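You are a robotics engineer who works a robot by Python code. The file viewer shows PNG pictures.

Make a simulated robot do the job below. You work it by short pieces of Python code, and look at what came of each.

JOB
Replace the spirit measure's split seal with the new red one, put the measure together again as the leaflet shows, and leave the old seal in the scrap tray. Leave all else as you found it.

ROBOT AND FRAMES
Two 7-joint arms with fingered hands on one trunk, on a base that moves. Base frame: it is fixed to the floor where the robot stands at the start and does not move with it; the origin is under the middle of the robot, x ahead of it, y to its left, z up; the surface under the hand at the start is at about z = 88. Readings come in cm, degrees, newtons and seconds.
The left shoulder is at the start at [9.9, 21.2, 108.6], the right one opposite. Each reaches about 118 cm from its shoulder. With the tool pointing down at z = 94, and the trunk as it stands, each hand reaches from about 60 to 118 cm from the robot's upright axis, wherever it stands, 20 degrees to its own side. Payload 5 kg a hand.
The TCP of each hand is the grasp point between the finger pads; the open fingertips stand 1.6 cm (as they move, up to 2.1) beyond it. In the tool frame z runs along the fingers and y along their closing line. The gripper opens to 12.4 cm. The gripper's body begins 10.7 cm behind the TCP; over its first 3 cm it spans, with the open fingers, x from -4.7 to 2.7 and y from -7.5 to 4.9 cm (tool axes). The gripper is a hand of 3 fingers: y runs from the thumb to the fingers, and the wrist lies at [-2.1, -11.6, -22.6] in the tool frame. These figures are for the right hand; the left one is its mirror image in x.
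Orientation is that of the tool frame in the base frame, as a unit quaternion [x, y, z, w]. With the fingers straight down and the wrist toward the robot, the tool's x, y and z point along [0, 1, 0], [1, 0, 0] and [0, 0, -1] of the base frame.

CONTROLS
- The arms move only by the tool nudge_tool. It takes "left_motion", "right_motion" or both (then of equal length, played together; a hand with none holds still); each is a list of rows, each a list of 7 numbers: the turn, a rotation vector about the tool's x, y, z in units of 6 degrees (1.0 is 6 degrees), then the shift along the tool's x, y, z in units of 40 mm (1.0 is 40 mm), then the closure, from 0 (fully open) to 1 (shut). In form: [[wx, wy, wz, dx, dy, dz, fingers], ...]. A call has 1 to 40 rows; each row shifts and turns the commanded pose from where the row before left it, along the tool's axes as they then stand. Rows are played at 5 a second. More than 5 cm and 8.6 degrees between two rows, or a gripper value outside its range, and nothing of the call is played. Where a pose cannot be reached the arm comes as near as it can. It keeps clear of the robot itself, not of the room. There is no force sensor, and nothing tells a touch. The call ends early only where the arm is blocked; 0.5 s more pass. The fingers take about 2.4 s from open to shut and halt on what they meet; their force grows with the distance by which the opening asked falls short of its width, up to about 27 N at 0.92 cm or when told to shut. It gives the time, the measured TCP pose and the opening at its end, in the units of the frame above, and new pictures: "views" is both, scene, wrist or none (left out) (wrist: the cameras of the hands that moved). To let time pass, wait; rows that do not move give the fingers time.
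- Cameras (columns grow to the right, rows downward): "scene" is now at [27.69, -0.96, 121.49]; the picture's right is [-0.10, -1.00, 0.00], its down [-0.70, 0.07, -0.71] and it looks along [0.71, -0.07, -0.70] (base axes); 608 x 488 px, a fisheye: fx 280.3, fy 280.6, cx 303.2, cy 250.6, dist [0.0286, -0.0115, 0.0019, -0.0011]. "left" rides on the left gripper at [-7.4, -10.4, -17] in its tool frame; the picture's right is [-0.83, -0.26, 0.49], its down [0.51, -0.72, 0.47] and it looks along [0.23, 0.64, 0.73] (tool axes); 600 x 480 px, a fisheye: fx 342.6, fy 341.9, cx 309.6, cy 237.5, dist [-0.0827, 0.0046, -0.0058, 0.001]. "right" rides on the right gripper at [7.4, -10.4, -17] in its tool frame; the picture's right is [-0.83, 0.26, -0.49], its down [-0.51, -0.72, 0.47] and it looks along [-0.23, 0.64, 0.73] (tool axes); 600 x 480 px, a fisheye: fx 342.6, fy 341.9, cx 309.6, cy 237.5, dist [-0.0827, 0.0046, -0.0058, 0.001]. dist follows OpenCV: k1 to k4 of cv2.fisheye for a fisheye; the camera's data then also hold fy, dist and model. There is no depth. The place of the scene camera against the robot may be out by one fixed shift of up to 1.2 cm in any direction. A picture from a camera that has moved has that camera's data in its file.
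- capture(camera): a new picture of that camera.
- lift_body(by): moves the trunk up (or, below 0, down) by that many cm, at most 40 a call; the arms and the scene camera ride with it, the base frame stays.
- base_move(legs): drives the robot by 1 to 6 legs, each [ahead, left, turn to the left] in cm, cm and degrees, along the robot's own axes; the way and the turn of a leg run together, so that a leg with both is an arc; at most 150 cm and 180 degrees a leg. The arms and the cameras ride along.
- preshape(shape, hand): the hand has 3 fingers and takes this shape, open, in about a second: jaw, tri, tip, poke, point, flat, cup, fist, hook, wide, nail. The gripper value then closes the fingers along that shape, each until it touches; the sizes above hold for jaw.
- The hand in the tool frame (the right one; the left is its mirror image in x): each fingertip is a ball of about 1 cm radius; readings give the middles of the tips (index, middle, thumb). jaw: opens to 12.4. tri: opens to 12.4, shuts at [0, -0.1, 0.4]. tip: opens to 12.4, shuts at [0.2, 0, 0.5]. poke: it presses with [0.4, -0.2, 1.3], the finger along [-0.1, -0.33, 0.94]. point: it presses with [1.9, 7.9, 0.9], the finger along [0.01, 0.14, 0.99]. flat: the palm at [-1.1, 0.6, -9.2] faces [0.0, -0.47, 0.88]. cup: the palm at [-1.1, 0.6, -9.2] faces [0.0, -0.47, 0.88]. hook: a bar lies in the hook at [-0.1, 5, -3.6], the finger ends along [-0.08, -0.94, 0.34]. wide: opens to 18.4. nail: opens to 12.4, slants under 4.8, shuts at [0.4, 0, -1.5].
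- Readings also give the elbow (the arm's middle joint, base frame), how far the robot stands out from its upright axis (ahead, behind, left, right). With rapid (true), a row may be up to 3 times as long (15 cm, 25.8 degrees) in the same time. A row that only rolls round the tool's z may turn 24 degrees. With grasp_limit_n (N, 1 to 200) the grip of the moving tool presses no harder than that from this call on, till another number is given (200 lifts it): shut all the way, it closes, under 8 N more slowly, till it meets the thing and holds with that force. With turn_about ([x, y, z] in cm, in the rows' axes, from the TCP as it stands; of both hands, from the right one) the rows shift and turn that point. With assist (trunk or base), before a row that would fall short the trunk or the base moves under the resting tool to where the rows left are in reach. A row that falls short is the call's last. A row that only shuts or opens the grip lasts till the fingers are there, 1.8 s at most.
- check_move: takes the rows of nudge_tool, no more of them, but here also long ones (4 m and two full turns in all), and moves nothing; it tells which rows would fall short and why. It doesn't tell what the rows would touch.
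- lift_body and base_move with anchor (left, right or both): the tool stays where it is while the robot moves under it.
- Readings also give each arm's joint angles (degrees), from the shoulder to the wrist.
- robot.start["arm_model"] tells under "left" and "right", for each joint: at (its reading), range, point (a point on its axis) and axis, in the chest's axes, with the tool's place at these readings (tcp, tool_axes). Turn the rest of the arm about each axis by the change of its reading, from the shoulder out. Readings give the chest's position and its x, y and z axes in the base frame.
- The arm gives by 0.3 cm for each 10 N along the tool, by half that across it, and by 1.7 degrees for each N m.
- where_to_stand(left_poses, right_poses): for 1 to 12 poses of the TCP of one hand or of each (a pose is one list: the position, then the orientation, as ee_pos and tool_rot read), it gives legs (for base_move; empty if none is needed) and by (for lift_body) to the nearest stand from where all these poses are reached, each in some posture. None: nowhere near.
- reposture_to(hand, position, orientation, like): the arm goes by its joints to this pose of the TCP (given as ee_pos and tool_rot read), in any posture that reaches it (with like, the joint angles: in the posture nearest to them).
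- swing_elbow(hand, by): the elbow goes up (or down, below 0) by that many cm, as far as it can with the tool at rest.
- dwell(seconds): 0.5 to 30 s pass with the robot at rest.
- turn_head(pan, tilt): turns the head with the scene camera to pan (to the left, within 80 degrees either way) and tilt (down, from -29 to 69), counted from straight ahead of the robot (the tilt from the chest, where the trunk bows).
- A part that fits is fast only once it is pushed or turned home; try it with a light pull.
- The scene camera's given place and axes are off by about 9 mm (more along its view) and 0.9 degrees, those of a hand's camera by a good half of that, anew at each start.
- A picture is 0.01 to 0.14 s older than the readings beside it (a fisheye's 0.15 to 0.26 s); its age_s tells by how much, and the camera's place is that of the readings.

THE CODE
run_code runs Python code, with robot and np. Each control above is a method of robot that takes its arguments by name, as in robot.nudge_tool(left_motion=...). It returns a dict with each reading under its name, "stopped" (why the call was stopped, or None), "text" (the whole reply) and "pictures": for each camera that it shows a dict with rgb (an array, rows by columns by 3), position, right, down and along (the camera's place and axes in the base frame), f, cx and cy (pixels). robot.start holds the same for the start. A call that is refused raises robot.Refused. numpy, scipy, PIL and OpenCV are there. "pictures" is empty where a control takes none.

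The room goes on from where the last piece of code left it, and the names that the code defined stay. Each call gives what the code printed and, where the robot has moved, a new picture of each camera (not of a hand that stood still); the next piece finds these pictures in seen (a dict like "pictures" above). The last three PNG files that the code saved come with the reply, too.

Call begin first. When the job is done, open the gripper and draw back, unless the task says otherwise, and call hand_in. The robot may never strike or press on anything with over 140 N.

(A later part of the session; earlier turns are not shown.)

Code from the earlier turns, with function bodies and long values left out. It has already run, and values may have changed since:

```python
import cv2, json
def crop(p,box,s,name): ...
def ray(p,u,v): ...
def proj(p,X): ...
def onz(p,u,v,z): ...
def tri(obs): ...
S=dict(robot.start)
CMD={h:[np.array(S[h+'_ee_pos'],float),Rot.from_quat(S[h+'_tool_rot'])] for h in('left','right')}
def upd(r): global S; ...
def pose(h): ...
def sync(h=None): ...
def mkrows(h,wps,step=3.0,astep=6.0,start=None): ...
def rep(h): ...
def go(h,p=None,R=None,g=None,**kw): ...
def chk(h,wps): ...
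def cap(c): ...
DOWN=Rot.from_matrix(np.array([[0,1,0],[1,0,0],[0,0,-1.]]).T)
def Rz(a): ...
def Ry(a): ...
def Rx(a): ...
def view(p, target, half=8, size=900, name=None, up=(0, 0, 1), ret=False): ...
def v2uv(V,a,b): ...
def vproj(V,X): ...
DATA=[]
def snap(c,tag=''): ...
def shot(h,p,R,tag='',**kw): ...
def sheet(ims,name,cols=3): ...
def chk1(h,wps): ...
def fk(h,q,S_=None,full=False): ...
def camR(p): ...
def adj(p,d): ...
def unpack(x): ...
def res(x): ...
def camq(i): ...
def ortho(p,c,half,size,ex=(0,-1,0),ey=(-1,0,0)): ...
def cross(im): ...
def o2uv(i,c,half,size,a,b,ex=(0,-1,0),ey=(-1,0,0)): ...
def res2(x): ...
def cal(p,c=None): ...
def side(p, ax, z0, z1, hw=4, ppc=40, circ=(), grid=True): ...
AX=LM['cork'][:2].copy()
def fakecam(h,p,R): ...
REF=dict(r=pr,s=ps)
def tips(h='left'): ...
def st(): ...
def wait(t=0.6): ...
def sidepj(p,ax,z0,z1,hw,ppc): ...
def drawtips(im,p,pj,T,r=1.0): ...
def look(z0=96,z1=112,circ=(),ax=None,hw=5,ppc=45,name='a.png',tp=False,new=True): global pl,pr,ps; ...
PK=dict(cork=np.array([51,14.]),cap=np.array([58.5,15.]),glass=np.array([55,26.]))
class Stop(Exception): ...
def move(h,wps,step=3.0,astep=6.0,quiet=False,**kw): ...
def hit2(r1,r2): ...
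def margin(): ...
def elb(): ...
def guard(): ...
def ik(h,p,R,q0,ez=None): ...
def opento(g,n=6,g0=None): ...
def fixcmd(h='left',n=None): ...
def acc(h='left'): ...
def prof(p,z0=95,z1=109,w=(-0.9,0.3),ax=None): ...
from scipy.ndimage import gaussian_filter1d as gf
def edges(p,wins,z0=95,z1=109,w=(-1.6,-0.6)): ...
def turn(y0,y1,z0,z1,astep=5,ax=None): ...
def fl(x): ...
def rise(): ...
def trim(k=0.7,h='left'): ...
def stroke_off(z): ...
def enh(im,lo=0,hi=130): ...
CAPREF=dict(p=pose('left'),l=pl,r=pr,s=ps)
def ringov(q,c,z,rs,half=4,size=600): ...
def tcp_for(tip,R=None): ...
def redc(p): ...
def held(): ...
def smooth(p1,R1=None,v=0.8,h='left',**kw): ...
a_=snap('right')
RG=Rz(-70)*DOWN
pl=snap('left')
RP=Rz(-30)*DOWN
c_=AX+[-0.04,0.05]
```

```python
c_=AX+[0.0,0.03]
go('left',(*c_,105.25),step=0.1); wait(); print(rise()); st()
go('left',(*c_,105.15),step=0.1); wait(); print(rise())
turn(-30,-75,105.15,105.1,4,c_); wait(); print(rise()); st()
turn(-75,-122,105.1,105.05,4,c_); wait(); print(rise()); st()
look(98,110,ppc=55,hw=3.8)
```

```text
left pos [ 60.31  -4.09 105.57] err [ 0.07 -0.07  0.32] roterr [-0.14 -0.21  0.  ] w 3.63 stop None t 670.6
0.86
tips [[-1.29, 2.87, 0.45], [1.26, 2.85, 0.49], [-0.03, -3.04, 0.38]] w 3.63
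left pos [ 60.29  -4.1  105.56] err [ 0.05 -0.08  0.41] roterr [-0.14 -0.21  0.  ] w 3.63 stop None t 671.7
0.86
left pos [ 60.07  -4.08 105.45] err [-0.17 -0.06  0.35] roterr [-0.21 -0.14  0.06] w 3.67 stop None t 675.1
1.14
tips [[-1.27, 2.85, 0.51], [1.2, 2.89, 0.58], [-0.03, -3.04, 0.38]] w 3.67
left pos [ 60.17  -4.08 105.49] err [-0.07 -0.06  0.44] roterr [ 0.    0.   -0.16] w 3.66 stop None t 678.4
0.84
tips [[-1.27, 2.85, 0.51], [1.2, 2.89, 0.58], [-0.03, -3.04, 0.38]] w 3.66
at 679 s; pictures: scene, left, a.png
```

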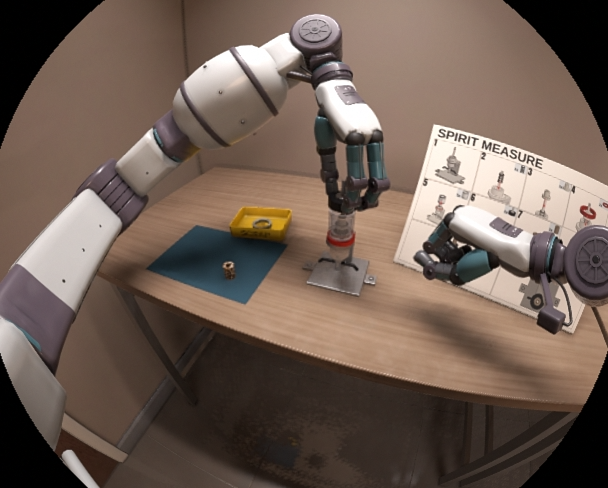

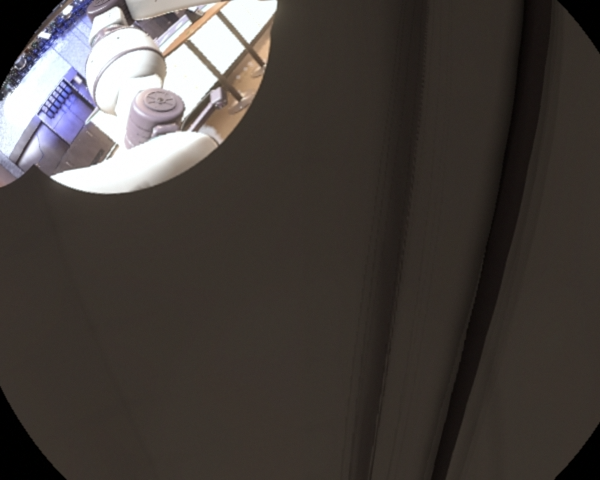

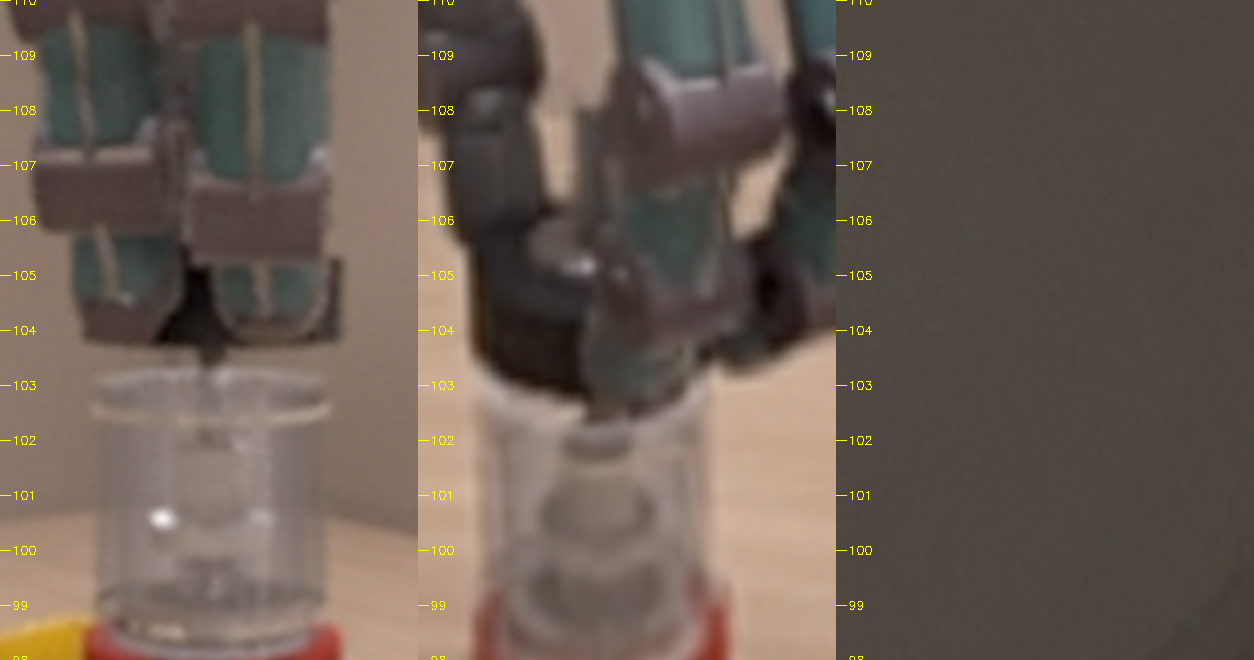

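```python
def rise2(p=None):
    p=p or snap('right'); g=gf(prof(p,95,109,(-1.2,-0.5)),4,order=1)
    def e(a,b,sg):
        i0,i1=int((109-b)*100),int((109-a)*100); return 109-(i0+np.argmax(sg*g[i0:i1])+.5)/100
    return round(float(e(102.6,104.2,1)),2),round(float(e(104.1,105.6,-1)),2),round(float(e(95.6,96.4,-1)),2)
print('ref',rise2(REF['r']))
Y0,Y1=25,-100
def back(yfrom,z):
    opento(0.45,4); wait(0.4)
    turn(yfrom,-28,CMD['left'][0][2],z,8,AX); wait(0.5); r_=rise2()
    turn(-28,Y0,z,z,8,AX); trim(0.5)
    return r_
def stroke_on(z,lim=16,push=0.08):
    go('left',None,None,0.58,quiet=True); go('left',None,None,1.0,grasp_limit_n=lim,quiet=True); wait(0.7)
    go('left',(*AX,z-push),quiet=True)
    turn(Y0,Y1,z-push,z-push-0.07,5,AX); st()
ON=92
go('left',(*c_,105.4),step=0.2,quiet=True)
print(back(-122,104.85))
for k in range(2):
    z=104.03+0.82-ON/360*0.205
    stroke_on(z); ON+=125
    print('ON',ON,back(Y1,104.03+0.82-ON/360*0.205)); elb()
look(98,110,ppc=55,hw=3.8)
```

```text
ref (102.81, 104.39, 96.03)
Traceback (most recent call last):
  File "code84", line 20, in <module>
    print(back(-122,104.85))
          ~~~~^^^^^^^^^^^^^
  File "code84", line 10, in back
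    opento(0.45,4); wait(0.4)
                    ~~~~^^^^^
  File "code17", line 13, in wait
    def wait(t=0.6): upd(robot.dwell(seconds=t))
                         ~~~~~~~~~~~^^^^^^^^^^^
Refused: 0.4 is not a number from 0.5 to 30
at 683 s; pictures: scene, left
```

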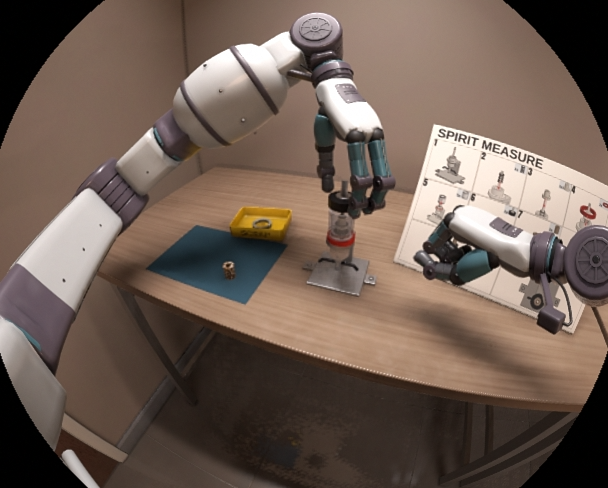

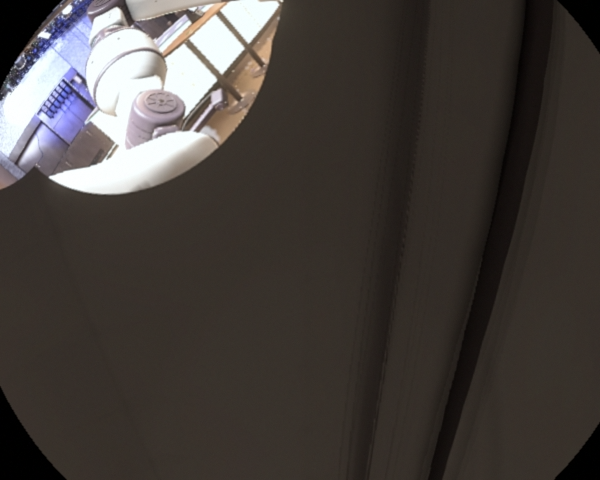

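```python
def back(yfrom,z,op=True):
    if op: opento(0.45,4); wait(0.5)
    turn(yfrom,-28,CMD['left'][0][2],z,8,AX); wait(0.5); r_=rise2()
    turn(-28,Y0,z,z,8,AX); trim(0.5)
    return r_
print(back(-122,104.8,False))
for k in range(2):
    z=104.03+0.82-ON/360*0.205
    stroke_on(z); ON+=125
    print('ON',ON,back(Y1,104.03+0.82-ON/360*0.205)); elb()
look(98,110,ppc=55,hw=3.8)
```

```text
left pos [ 60.22  -4.03 105.12] err [-0.02  0.02  0.32] roterr [-0.31  0.08 -0.15] w 6.75 stop None t 685.6
left pos [ 60.06  -4.1  104.91] err [-0.18 -0.05  0.11] roterr [-0.12 -0.19 -0.25] w 6.74 stop None t 687.9
(103.69, 105.25, 95.98)
left pos [ 60.35  -4.14 104.89] err [ 0.11 -0.09  0.24] roterr [-0.13 -0.22  0.13] w 3.74 stop None t 697.9
tips [[-1.19, 2.82, 0.56], [1.28, 2.71, 0.51], [-0.11, -3.08, 0.41]] w 3.74
left pos [ 60.21  -4.06 104.98] err [-0.03 -0.01  0.25] roterr [-0.12  0.2  -0.15] w 6.64 stop None t 703.1
left pos [ 60.37  -4.1  104.95] err [ 0.13 -0.05  0.22] roterr [-0.04  0.16 -0.09] w 6.64 stop None t 705.4
ON 217 (103.61, 105.19, 95.97)
elbow [36.71, 34.45, 118.33] margin 22.9 [138.2, 53.0, -80.9, 128.1, 71.2, -106.0, 93.9]
left pos [ 60.32  -4.08 104.89] err [ 0.08 -0.03  0.31] roterr [-0.24 -0.09  0.02] w 3.85 stop None t 715.8
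tips [[-1.22, 2.78, 0.5], [1.27, 2.79, 0.5], [-0.04, -2.98, 0.28]] w 3.85
left pos [ 60.19  -4.01 104.92] err [-0.05  0.04  0.26] roterr [-0.22  0.14  0.1 ] w 6.56 stop None t 720.8
left pos [ 60.38  -4.02 104.89] err [0.14 0.03 0.23] roterr [-0.1   0.06  0.07] w 6.56 stop None t 723.0
ON 342 (103.53, 105.42, 95.97)
elbow [36.22, 34.63, 118.8] margin 22.6 [141.1, 53.3, -82.8, 128.1, 72.2, -105.1, 94.0]
at 724 s; pictures: scene, left, a.png
```

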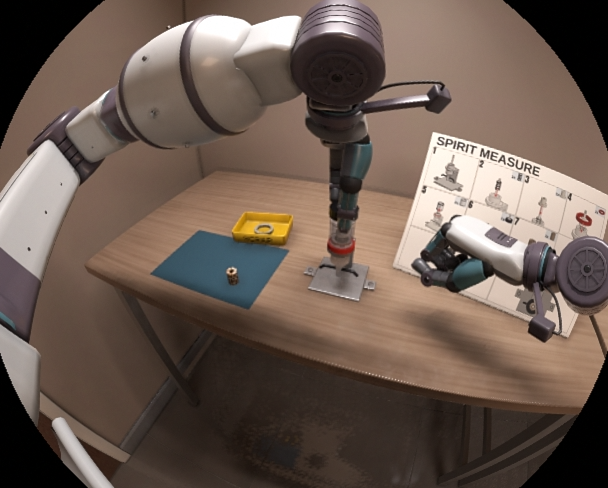

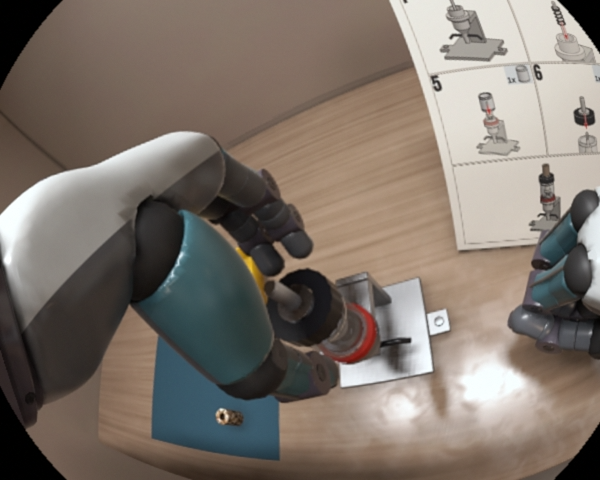

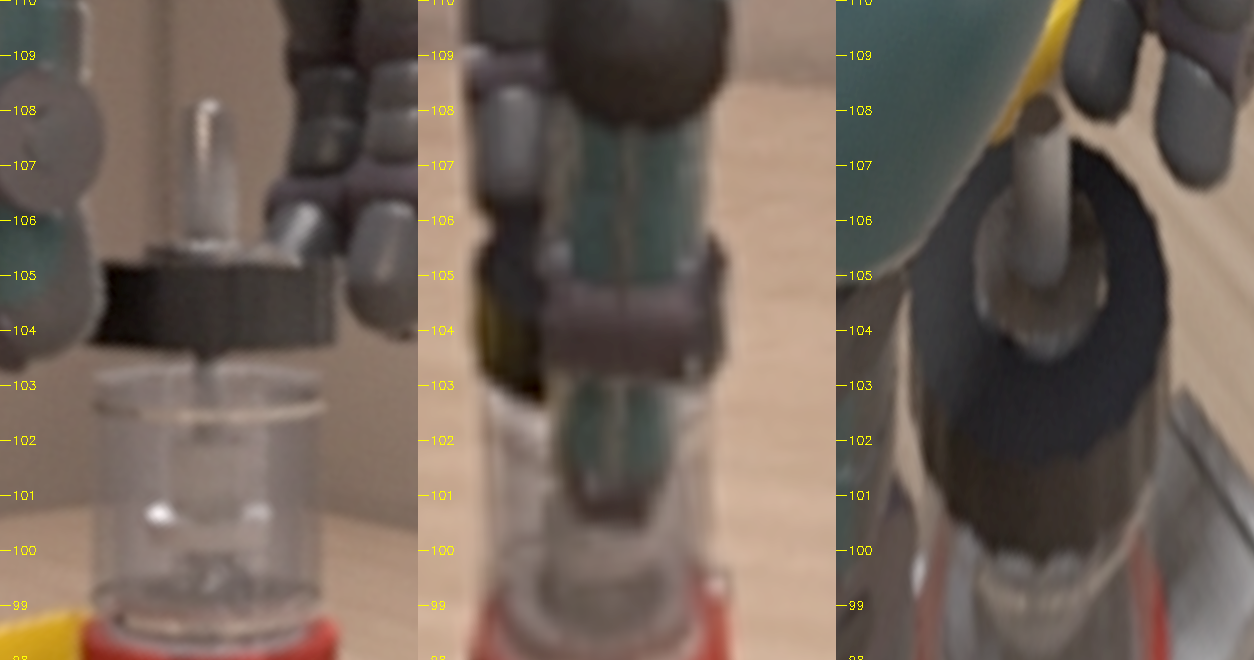

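```python
last=103.53
for k in range(6):
    z=104.0+0.88-ON/360*0.21
    stroke_on(z); ON+=125
    r_=back(Y1,104.0+0.88-ON/360*0.21); print('ON',ON,r_)
    assert margin()>8
look(98,110,ppc=55,hw=3.8)
```

```text
left pos [ 60.23  -4.09 104.7 ] err [-0.01 -0.04  0.17] roterr [-0.24 -0.09 -0.33] w 3.62 stop None t 732.7
tips [[-1.23, 2.8, 0.43], [1.26, 2.69, 0.54], [0.07, -2.96, 0.33]] w 3.62
left pos [ 59.98  -3.99 104.76] err [-0.26  0.06  0.15] roterr [ 0.28 -0.24  0.1 ] w 6.76 stop None t 738.0
left pos [ 60.15  -4.01 104.75] err [-0.09  0.04  0.14] roterr [0.03 0.25 0.16] w 6.76 stop None t 740.3
ON 467 (103.53, 105.16, 96.12)
left pos [ 60.26  -4.19 104.76] err [ 0.02 -0.14  0.3 ] roterr [-0.13 -0.22 -0.44] w 3.69 stop None t 749.3
tips [[-1.14, 2.82, 0.49], [1.19, 2.75, 0.55], [-0.02, -3.12, 0.28]] w 3.69
left pos [ 60.1   -4.17 104.6 ] err [-0.14 -0.12  0.07] roterr [ 0.24 -0.39  0.01] w 6.58 stop None t 754.4
left pos [ 60.18  -4.09 104.74] err [-0.06 -0.04  0.21] roterr [ 0.16  0.04 -0.35] w 6.58 stop None t 756.8
ON 592 (103.47, 105.05, 96.14)
left pos [ 60.31  -4.14 104.64] err [ 0.07 -0.09  0.26] roterr [-0.03 -0.34 -0.21] w 3.78 stop None t 766.1
tips [[-1.22, 2.95, 0.48], [1.21, 2.86, 0.53], [0.0, -3.06, 0.33]] w 3.78
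left pos [ 60.12  -4.14 104.55] err [-0.12 -0.09  0.09] roterr [-0.14 -0.22  0.26] w 6.7 stop None t 771.1
left pos [ 60.17  -4.03 104.72] err [-0.07  0.02  0.26] roterr [ 0.12  0.19 -0.25] w 6.7 stop None t 774.0
ON 717 (103.44, 104.98, 96.14)
left pos [ 60.2   -4.07 104.37] err [-0.04 -0.02  0.06] roterr [-0.11  0.01 -0.1 ] w 3.72 stop None t 783.5
tips [[-1.32, 2.74, 0.46], [1.2, 2.75, 0.3], [-0.12, -3.06, 0.45]] w 3.72
left pos [ 60.06  -4.15 104.47] err [-0.18 -0.1   0.08] roterr [-0.1  -0.06  0.42] w 6.64 stop None t 789.1
left pos [ 60.35  -4.11 104.64] err [ 0.11 -0.06  0.25] roterr [-0.16 -0.04  0.32] w 6.64 stop None t 791.4
ON 842 (103.36, 105.22, 96.12)
left pos [ 60.27  -4.09 104.31] err [ 0.03 -0.04  0.07] roterr [ 0.   0.  -0.1] w 3.91 stop None t 801.0
tips [[-1.16, 2.66, 0.43], [1.24, 2.67, 0.35], [-0.02, -3.08, 0.33]] w 3.91
left pos [ 60.2   -3.95 104.51] err [-0.04  0.1   0.19] roterr [-0.2  -0.12  0.1 ] w 6.6 stop None t 806.1
left pos [ 60.35  -4.11 104.44] err [ 0.11 -0.06  0.12] roterr [-0.12 -0.19  0.16] w 6.6 stop None t 808.3
ON 967 (103.27, 104.78, 96.12)
left pos [ 60.17  -4.09 104.1 ] err [-0.07 -0.04 -0.07] roterr [-0.01 -0.11  0.02] w 3.64 stop None t 817.6
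tips [[-1.29, 2.77, 0.54], [1.29, 2.75, 0.43], [0.04, -3.01, 0.3]] w 3.64
left pos [ 60.15  -4.04 104.42] err [-0.09  0.01  0.18] roterr [ 0.22 -0.14  0.1 ] w 6.66 stop None t 822.8
left pos [ 60.29  -4.14 104.34] err [ 0.05 -0.09  0.1 ] roterr [ 0.04 -0.16 -0.19] w 6.66 stop None t 825.1
ON 1092 (103.19, 104.78, 96.14)
at 826 s; pictures: scene, left, a.png
```

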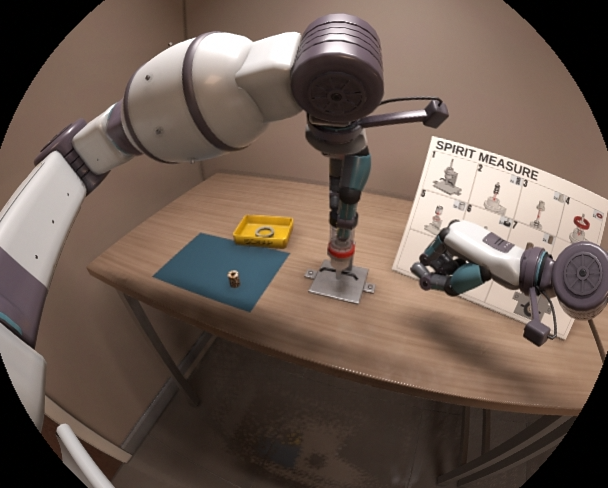

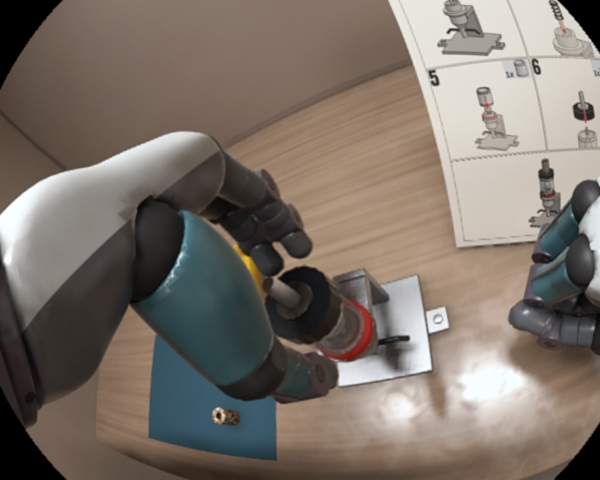

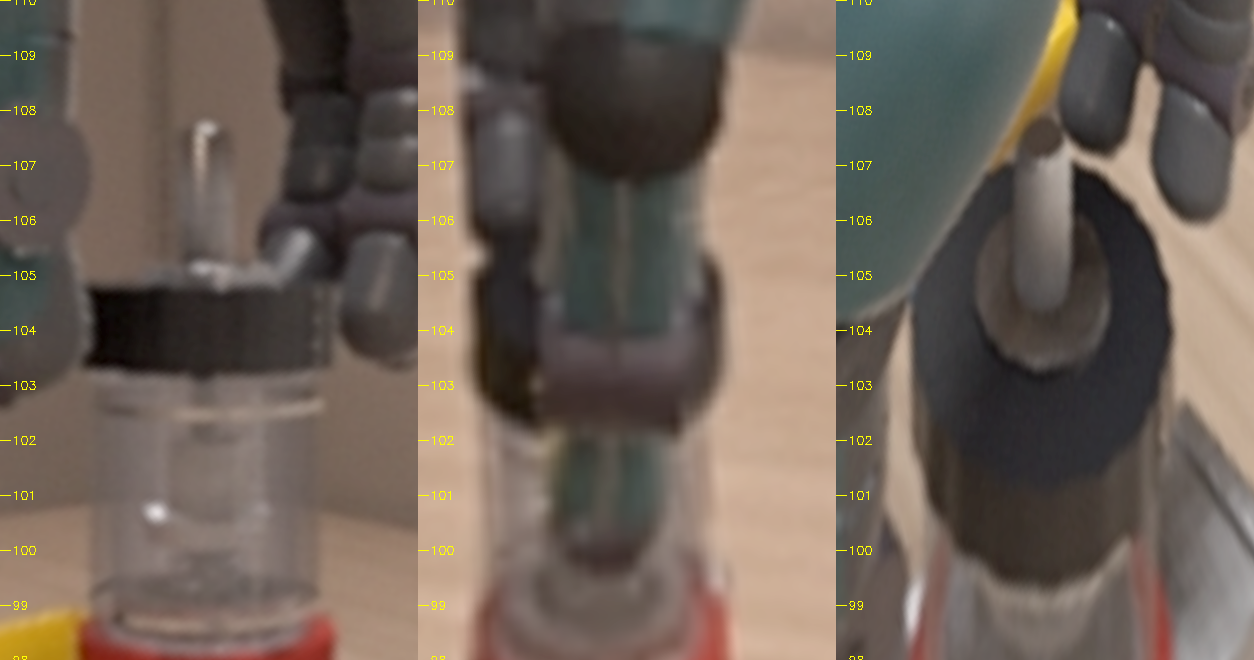

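```python
for k in range(2):
    z=104.0+0.88-ON/360*0.21
    stroke_on(z); ON+=125
    r_=back(Y1,104.0+0.88-ON/360*0.21); print('ON',ON,r_)
def fine(z,ys,lim=16):
    go('left',None,None,0.58,quiet=True); go('left',None,None,1.0,grasp_limit_n=lim,quiet=True); wait(0.7)
    go('left',(*AX,z-.08),quiet=True); y0=Y0; ims=[]
    for y in ys:
        turn_q(y0,y,z-.1); y0=y; wait(0.5)
        e=np.degrees((pose('left')[1]*CMD['left'][1].inv()).as_rotvec())[2]; T=np.array(S['left_fingertips'])
        print(y,'roterr %.2f'%e,'tip twist %.1f'%np.degrees(((T[0,0]+T[1,0])/2-T[2,0])/6),S['left_gripper_width'])
        p=snap('left'); ims.append(enh(cv2.resize(p['rgb'][255:350,265:360],None,fx=4,fy=4,interpolation=cv2.INTER_CUBIC)))
        if e>0.9: break
    sheet(ims,'b.png',4); return y0
def turn_q(y0,y1,z):
    n=int(np.ceil(abs(y1-y0)/4)); move('left',[((*AX,z),Rz(y0+(y1-y0)*k/n)*DOWN) for k in range(1,n+1)],astep=8.5,quiet=True)
yl=fine(104.1,[25-0.01,8,-9,-26,-43,-60,-77,-94]); ON+=25-yl; print(ON)
```

```text
left pos [ 60.3   -4.08 104.08] err [ 0.06 -0.03 -0.01] roterr [-0.01 -0.11  0.13] w 3.69 stop None t 834.6
tips [[-1.18, 2.95, 0.53], [1.27, 2.6, 0.53], [-0.07, -3.03, 0.37]] w 3.69
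left pos [ 60.08  -3.94 104.22] err [-0.16  0.11  0.05] roterr [-0.04 -0.16  0.26] w 6.61 stop None t 839.6
left pos [ 60.13  -3.99 104.34] err [-0.11  0.06  0.17] roterr [ 0.16  0.04 -0.09] w 6.61 stop None t 842.0
ON 1217 (103.14, 105.0, 96.14)
left pos [ 60.3   -4.12 104.14] err [ 0.06 -0.07  0.12] roterr [0.   0.   0.24] w 3.93 stop None t 851.6
tips [[-1.15, 2.84, 0.49], [1.34, 2.69, 0.43], [0.09, -3.0, 0.31]] w 3.93
left pos [ 60.15  -3.86 104.24] err [-0.09  0.19  0.14] roterr [0.   0.   0.26] w 6.6 stop None t 856.7
left pos [ 60.11  -3.97 104.12] err [-0.13  0.08  0.02] roterr [-0.06 -0.1   0.32] w 6.6 stop None t 859.1
ON 1342 (103.03, 104.59, 96.09)
24.99 roterr -0.34 tip twist -0.6 3.71
8 roterr 0.11 tip twist 0.2 3.7
-9 roterr -0.33 tip twist 0.4 3.69
-26 roterr -0.24 tip twist 0.4 3.69
-43 roterr -0.48 tip twist 0.2 3.79
-60 roterr 0.02 tip twist 0.9 3.78
-77 roterr 0.21 tip twist 2.3 3.83
-94 roterr 0.22 tip twist 3.7 3.81
1461
at 877 s; pictures: scene, left, b.png
```

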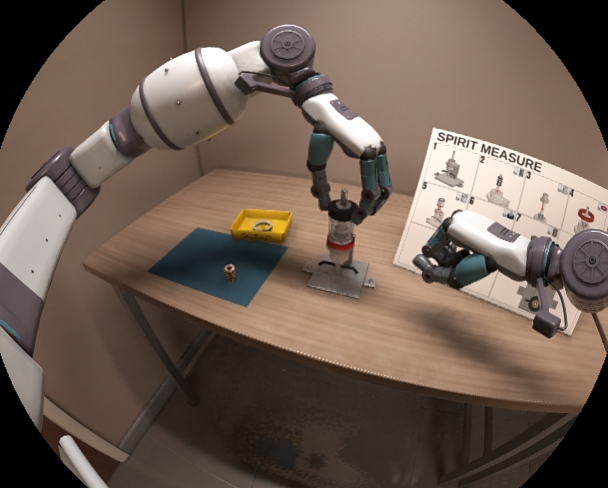

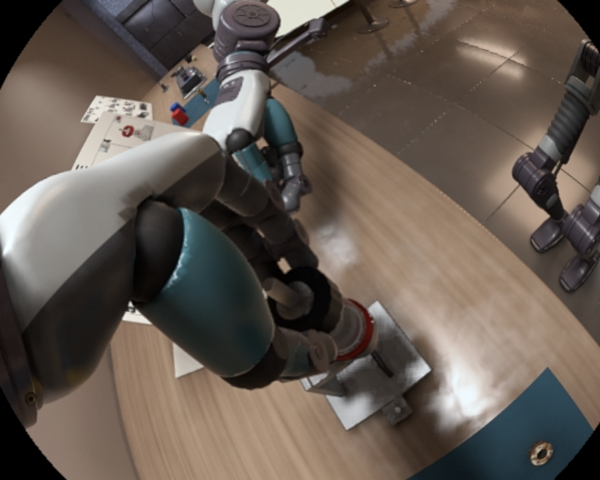

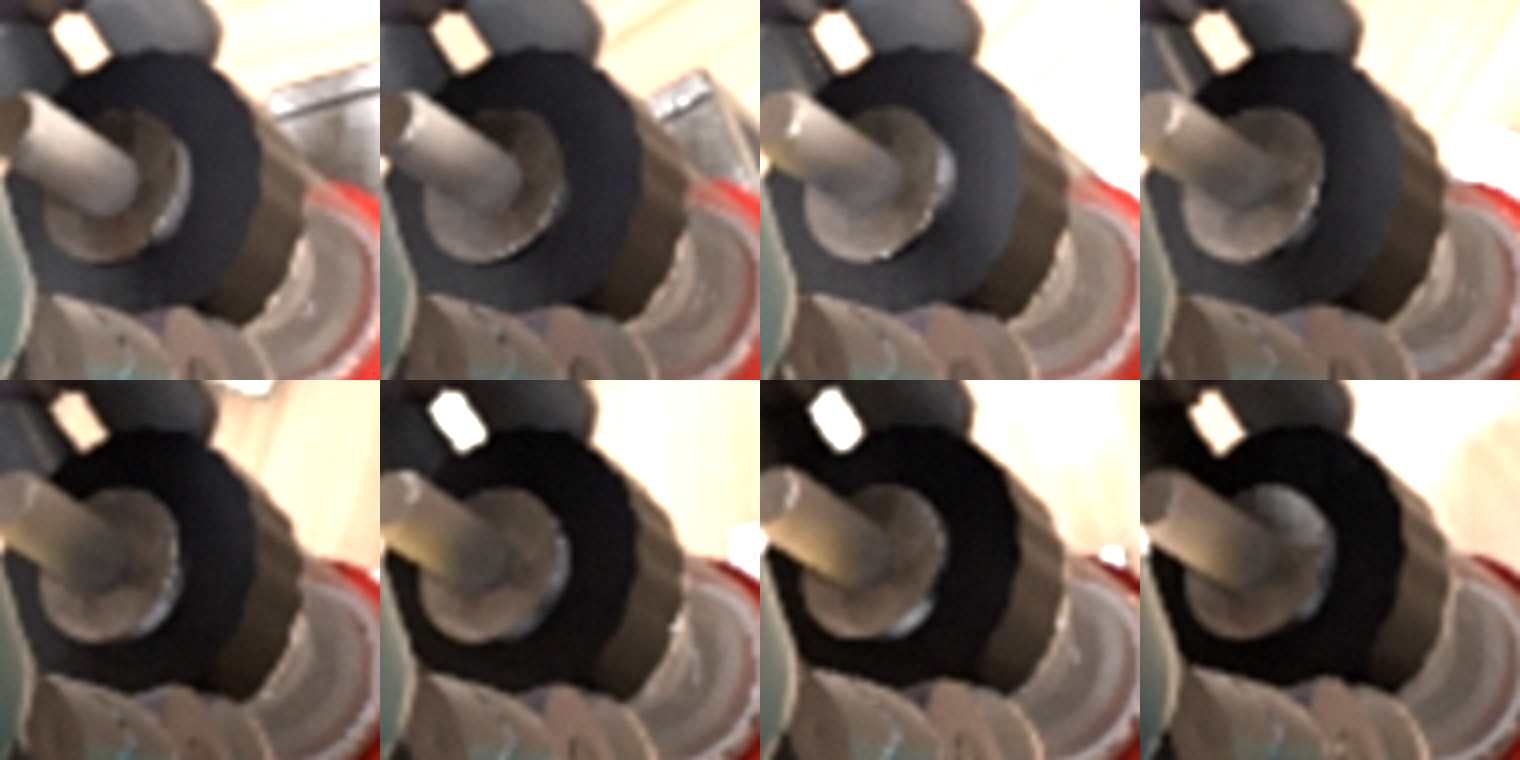

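```python
opento(0.45,4); wait(0.5)
turn(yl,-28,CMD['left'][0][2],104.05,8,AX); wait(0.5); a_=snap('right'); print(rise2(a_),rise2(REF['r']))
R_=[d for d in DATA if d['cam']=='right']
sheet([side(cal(d),AX,95.5,108.5,3,70) for d in (REF['r'],a_)],'a.png',2)
Y0=-10
turn(-28,Y0,104.05,104.05,8,AX); trim(0.5)
yl=fine(104.08,[Y0-0.01,Y0-5,Y0-10,Y0-15,Y0-20,Y0-25,Y0-30,Y0-35],lim=20)
```

```text
left pos [ 60.3   -3.92 104.25] err [0.06 0.13 0.2 ] roterr [ 0.    0.   -0.31] w 6.6 stop None t 882.0
(102.97, 104.86, 96.19) (102.81, 104.39, 96.03)
left pos [ 60.19  -4.04 104.15] err [-0.05  0.01  0.1 ] roterr [-0.24  0.1  -0.3 ] w 6.6 stop None t 883.5
-10.01 roterr -0.54 tip twist 0.5 3.83
-15 roterr 0.30 tip twist 2.6 3.75
-20 roterr 0.78 tip twist 3.0 3.81
-25 roterr 0.76 tip twist 2.1 3.81
-30 roterr 1.08 tip twist 2.2 3.82
at 894 s; pictures: scene, left, a.png, b.png
```

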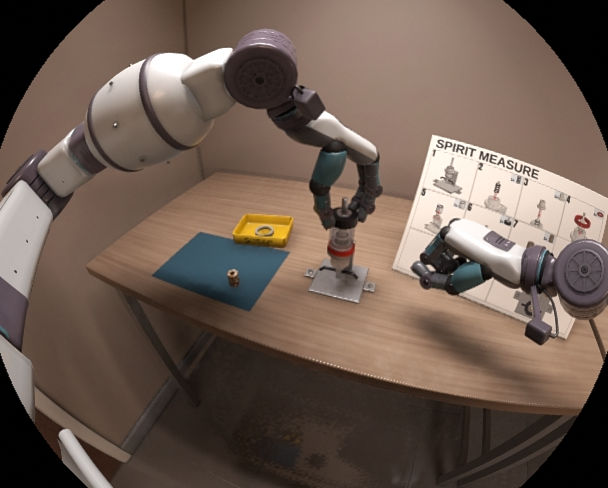

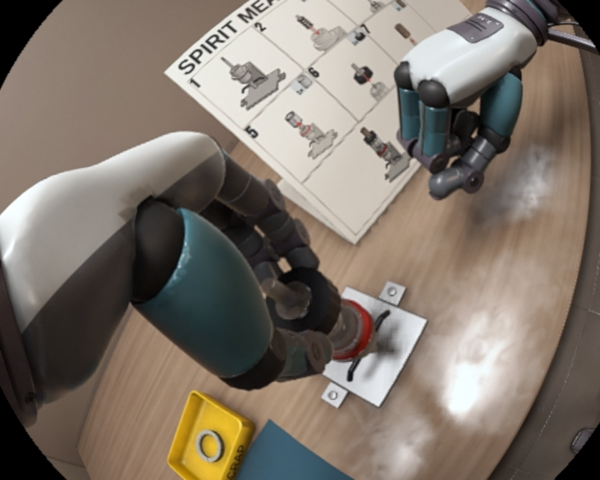

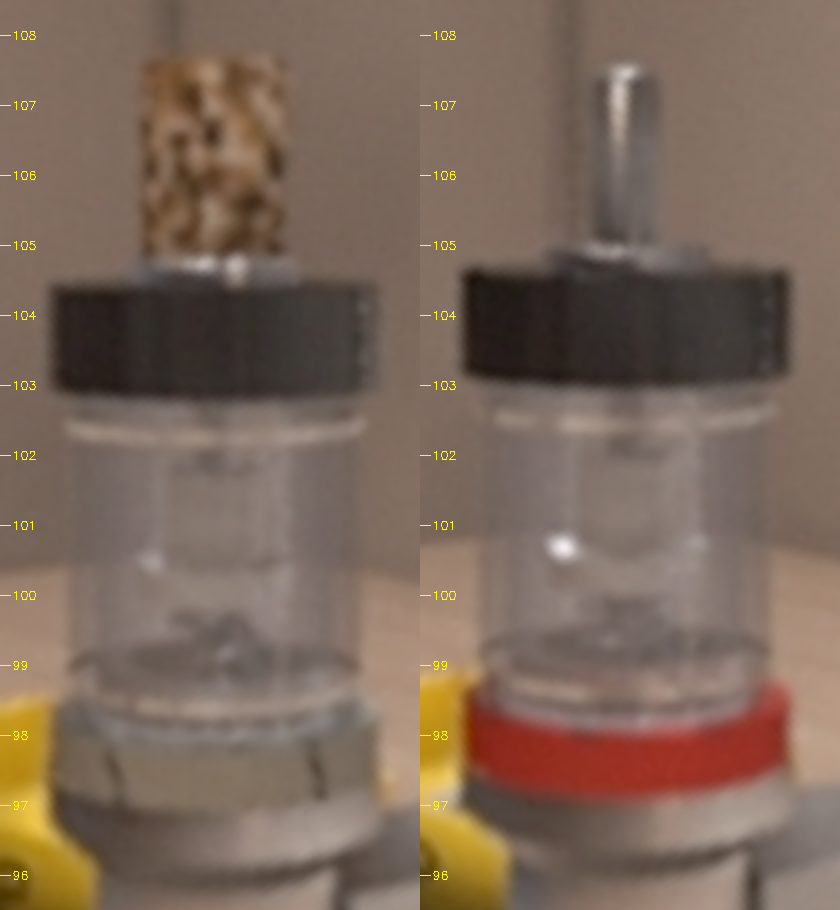

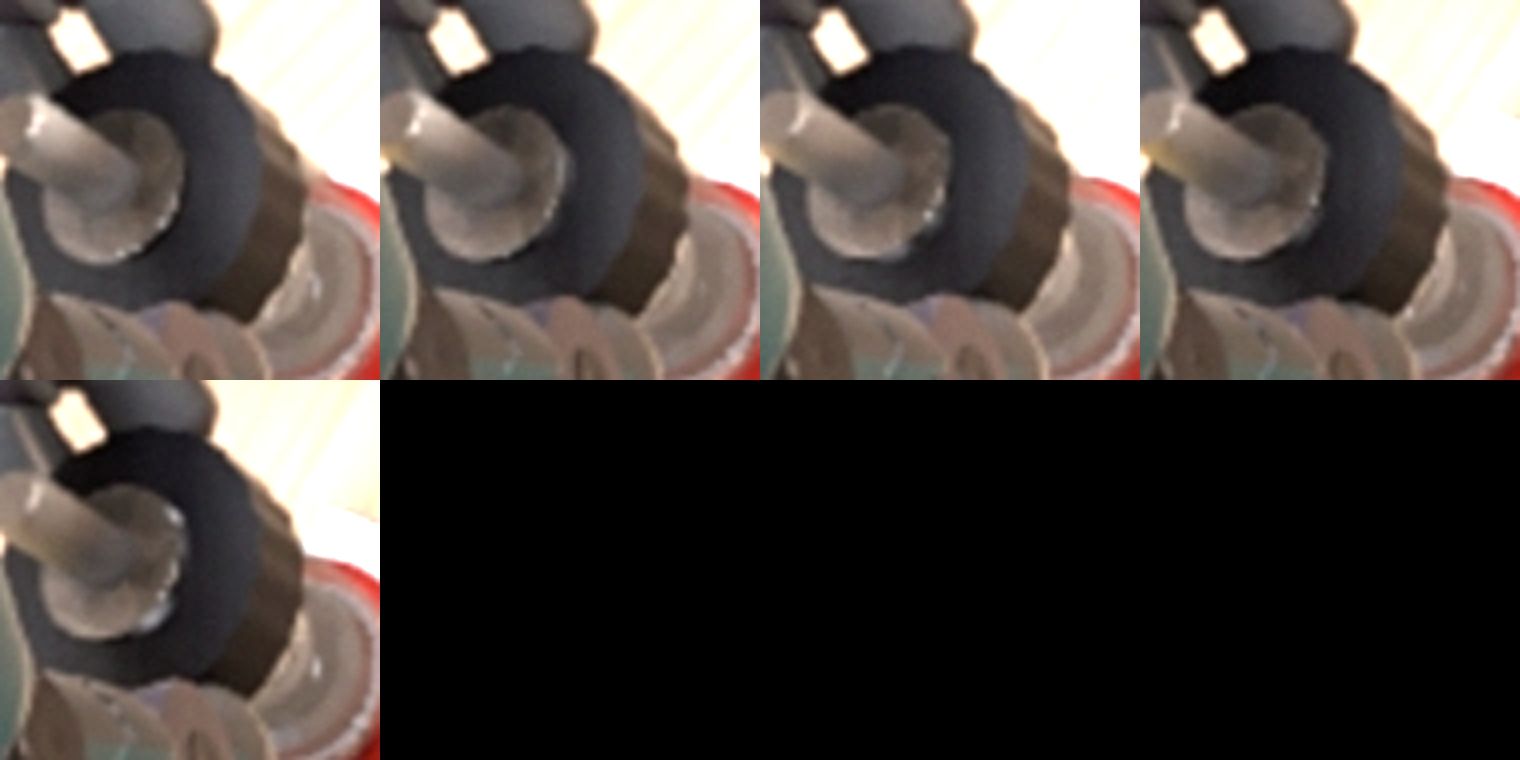

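```python
L_=[d for d in DATA if d['cam']=='left'][-5:]
def unwrap(p,a0=150,a1=290):
    q=cal(p); a=np.radians(np.linspace(a0,a1,(a1-a0)*8)); z=np.linspace(105.0,102.4,130)
    X=np.stack([AX[0]+2.33*np.cos(a)[None]+0*z[:,None],AX[1]+2.33*np.sin(a)[None]+0*z[:,None],z[:,None]+0*a[None]],-1)
    uv=proj(q,X.reshape(-1,3)).reshape(130,-1,2).astype(np.float32)
    return enh(cv2.remap(p['rgb'],uv[...,0],uv[...,1],cv2.INTER_CUBIC),15,100)
sheet([unwrap(d,130,270) for d in L_],'a.png',1)
go('left',None,Rz(yl+3)*DOWN,quiet=True); opento(0.45,5); wait(0.5)
go('left',(*AX,111),step=1.2); wait(); print(rise2())
```

```text
left pos [ 60.1   -3.92 111.25] err [-0.14  0.13  0.25] roterr [ 0.26  0.02 -0.07] w 6.66 stop None t 898.9
(102.97, 104.86, 96.16)
at 899 s; pictures: scene, left, a.png
```

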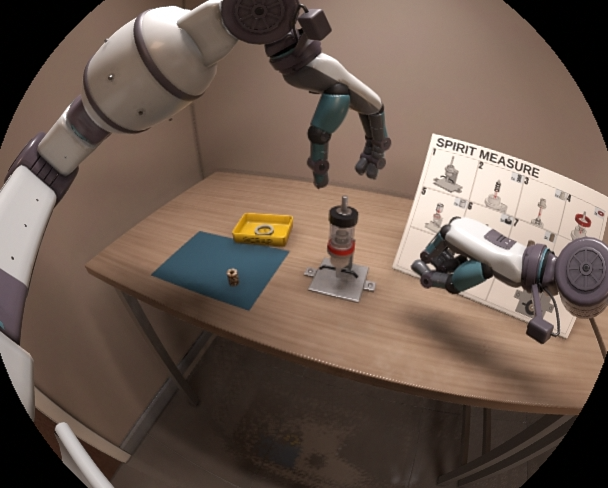

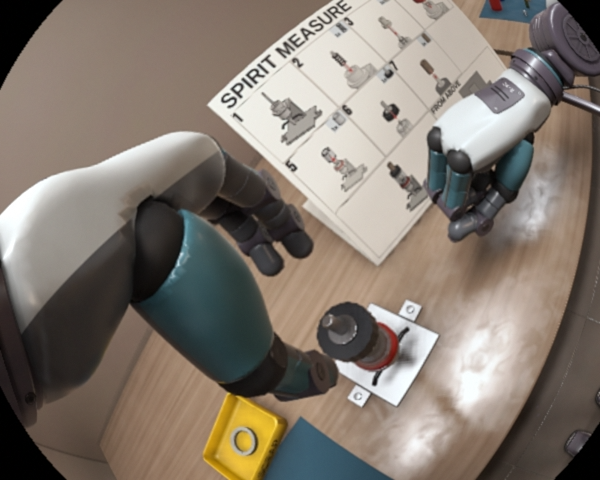

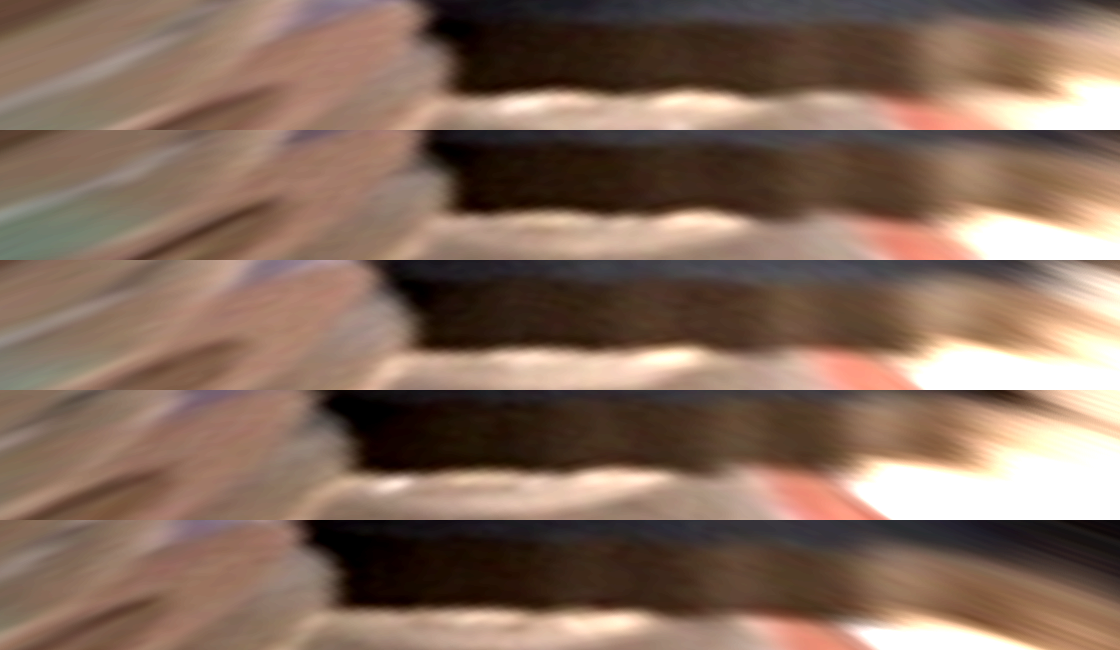

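```python
Y0=-10
go('left',(*AX,104.05),Rz(Y0)*DOWN,step=1.2); wait(0.5); trim(0.6); wait(0.5)
pre=snap('left')
go('left',None,None,0.58,quiet=True); go('left',None,None,1.0,grasp_limit_n=20,quiet=True); wait(0.7)
y0=Y0
for y in [-16,-22,-28,-34]:
    turn_q(y0,y,104.0); y0=y; wait(0.5)
    e=np.degrees((pose('left')[1]*CMD['left'][1].inv()).as_rotvec())[2]; T=np.array(S['left_fingertips'])
    print(y,'roterr %.2f'%e,'tip twist %.1f'%np.degrees(((T[0,0]+T[1,0])/2-T[2,0])/6),S['left_gripper_width'])
go('left',None,Rz(y0+3)*DOWN,quiet=True); opento(0.45,5); wait(0.5)
go('left',(*AX,104.05),Rz(Y0)*DOWN,quiet=True); wait(0.6); post=snap('left')
sheet([unwrap(d,150,290) for d in (pre,post)],'a.png',1)
sheet([enh(cv2.resize(p['rgb'][255:350,265:360],None,fx=6,fy=6,interpolation=cv2.INTER_CUBIC)) for p in (pre,post)],'b.png',2)
```

```text
left pos [ 60.22  -3.94 104.1 ] err [-0.02  0.11  0.05] roterr [ 0.15 -0.18 -0.14] w 6.66 stop None t 901.1
-16 roterr 0.47 tip twist 2.7 3.81
-22 roterr 0.40 tip twist 4.9 3.82
-28 roterr 0.93 tip twist 3.3 3.77
-34 roterr 1.13 tip twist -0.3 3.6
at 916 s; pictures: scene, left, a.png, b.png
```

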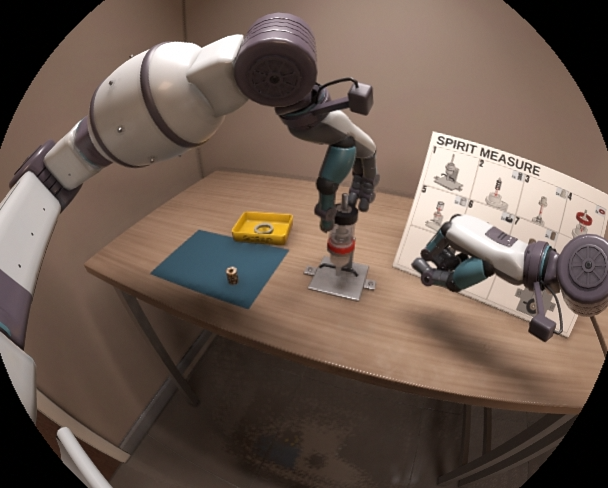

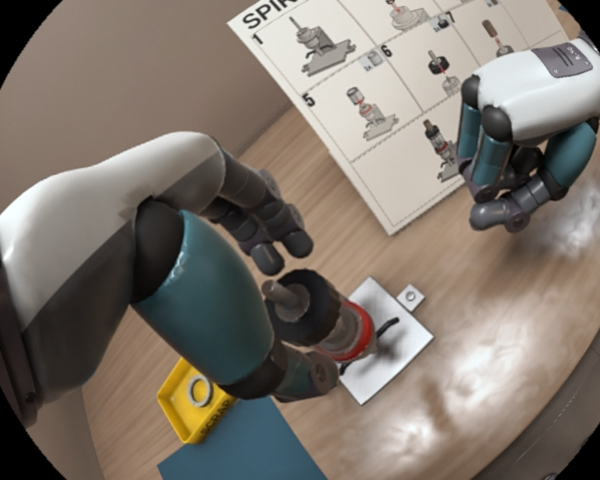

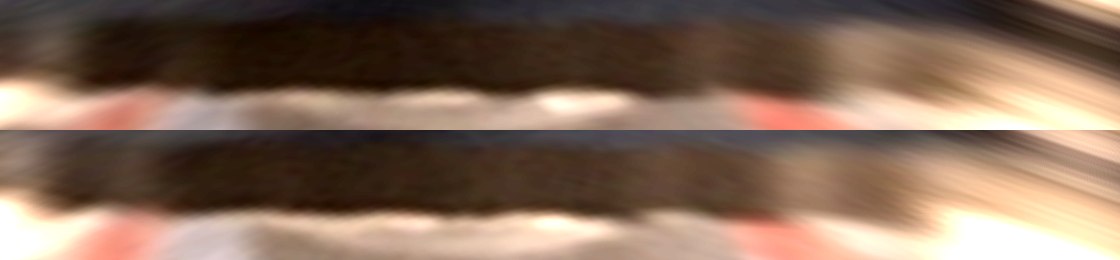

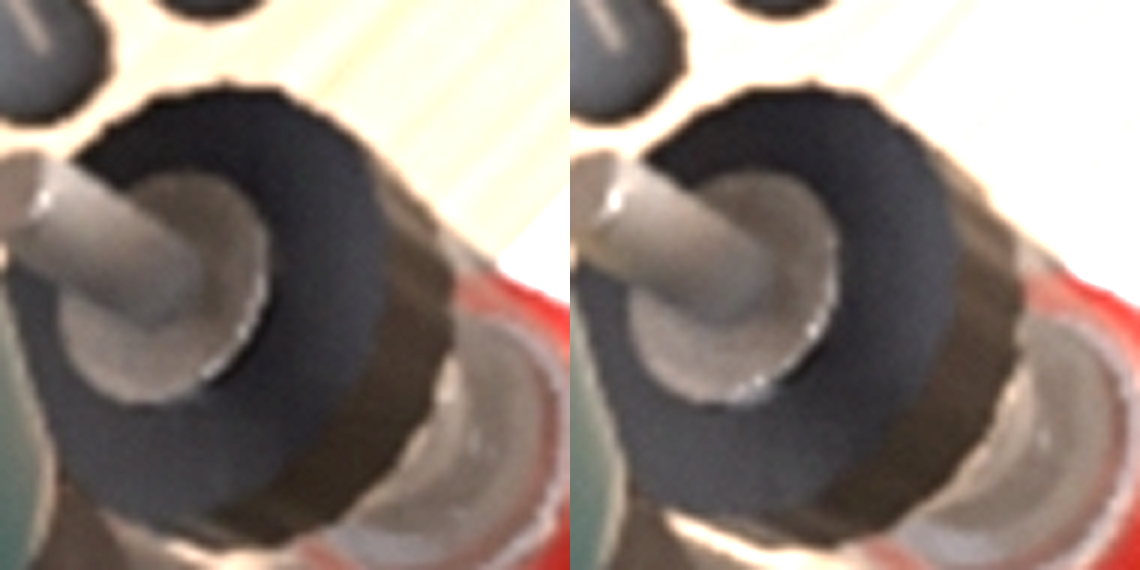

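```python
go('left',(*AX,112),step=1.2,quiet=True)
RG=Rz(-60)*DOWN
go('left',(*PK['cork'],108),RG,0.66,step=2.5); elb()
go('left',(*PK['cork'],95),step=2); wait(); trim(0.6); wait(); elb()
pl=snap('left')
sheet([ringov(cal(pl),PK['cork'],91.05,[1.05,0.45],3,450)],'a.png',1)
```

```text
left pos [ 51.15  13.97 108.29] err [-0.1  -0.3   0.29] roterr [ 0.    0.   -0.09] w 4.24 stop None t 920.4
elbow [13.07, 45.93, 111.23] margin 7.9 [127.2, 85.1, -62.9, 118.0, 118.7, -80.6, -21.6]
left pos [51.35 14.31 95.08] err [0.1  0.04 0.08] roterr [ 0.05  0.25 -0.09] w 4.24 stop None t 922.1
elbow [9.5, 46.64, 109.61] margin 6.7 [116.0, 90.6, -68.0, 123.2, 113.7, -66.9, -28.5]
at 924 s; pictures: scene, left, a.png
```

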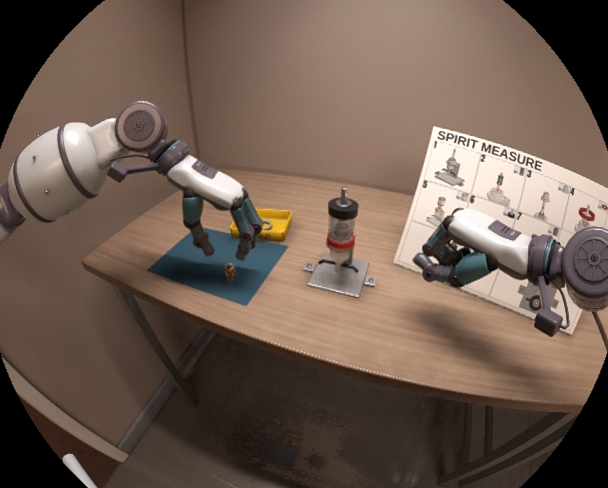

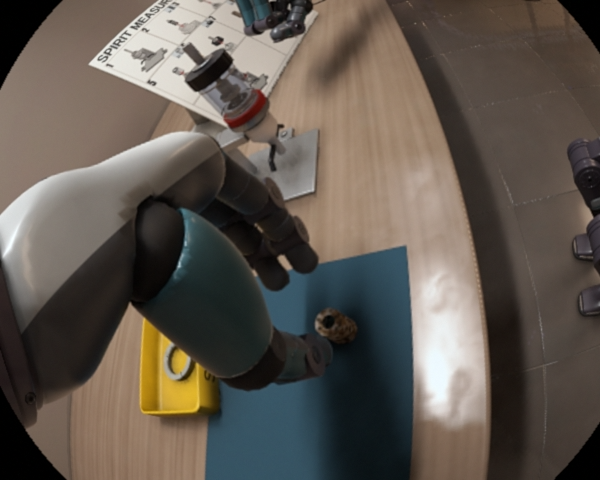

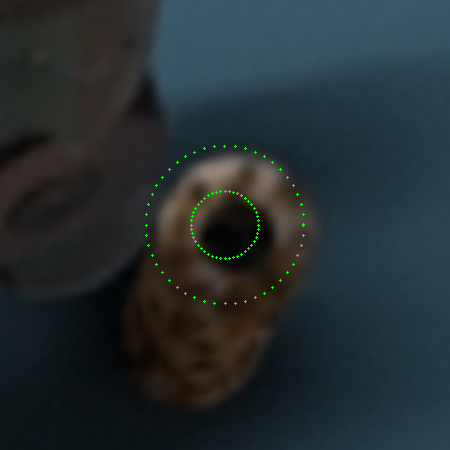

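```python
c_=np.array([51.14,14.15]); RC=Rz(-60)*Ry(-2.5)*DOWN
go('left',(*c_,90.35),RC,0.72,step=0.8); wait(); rep('left')
go('left',None,None,0.8,quiet=True); wait(0.5); go('left',None,None,1.0,grasp_limit_n=7); wait(1.0); st()
smooth((*c_,93),v=0.5); st(); assert S['left_gripper_width']>0.6
RC=Rz(-42)*Ry(-2.5)*DOWN
smooth((52,10,111.5),RC,v=1.8); elb()
smooth((*AX,111.5),v=1.4); smooth((*AX,110.3),v=0.5); wait(); trim(0.6); wait(); rep('left'); st()
look(103,113,ppc=80,hw=3.0)
```

```text
left pos [51.05 14.41 90.34] err [-0.09  0.26 -0.01] roterr [ 0.26  0.38 -0.1 ] w 3.33 stop None t 925.5
left pos [51.07 14.39 90.37] err [-0.07  0.24  0.02] roterr [ 0.15  0.35 -0.1 ] w 3.33 stop None t 926.1
left pos [51.07 14.39 90.32] err [-0.07  0.24 -0.03] roterr [ 0.15  0.35 -0.1 ] w 1.44 stop None t 929.0
tips [[-1.14, 1.55, 0.55], [1.25, 1.54, 0.41], [0.0, -1.77, 0.3]] w 1.37
left pos [50.99 14.15 92.95] err [-0.15  0.   -0.05] roterr [ 0.15  0.35 -0.1 ] w 1.37 stop None t 932.0
tips [[-1.14, 1.55, 0.55], [1.25, 1.54, 0.41], [0.0, -1.77, 0.3]] w 1.37
left pos [ 52.02   9.96 111.56] err [ 0.02 -0.04  0.06] roterr [-0.15  0.04 -0.31] w 1.31 stop None t 935.7
elbow [15.74, 45.71, 111.18] margin 8.5 [123.2, 82.0, -52.7, 123.3, 107.7, -79.2, 4.1]
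left pos [ 60.01  -3.9  111.57] err [-0.23  0.15  0.07] roterr [ 0.05 -0.13 -0.31] w 1.36 stop None t 939.8
left pos [ 60.25  -4.08 110.37] err [ 0.01 -0.03  0.07] roterr [-0.1  -0.07 -0.35] w 1.29 stop None t 940.9
left pos [ 60.25  -4.07 110.39] err [ 0.01 -0.02  0.09] roterr [-0.11 -0.06  0.16] w 1.27 stop None t 942.5
tips [[-1.14, 1.55, 0.55], [1.31, 1.59, 0.45], [0.04, -1.67, 0.36]] w 1.27
at 942 s; pictures: scene, left, a.png
```

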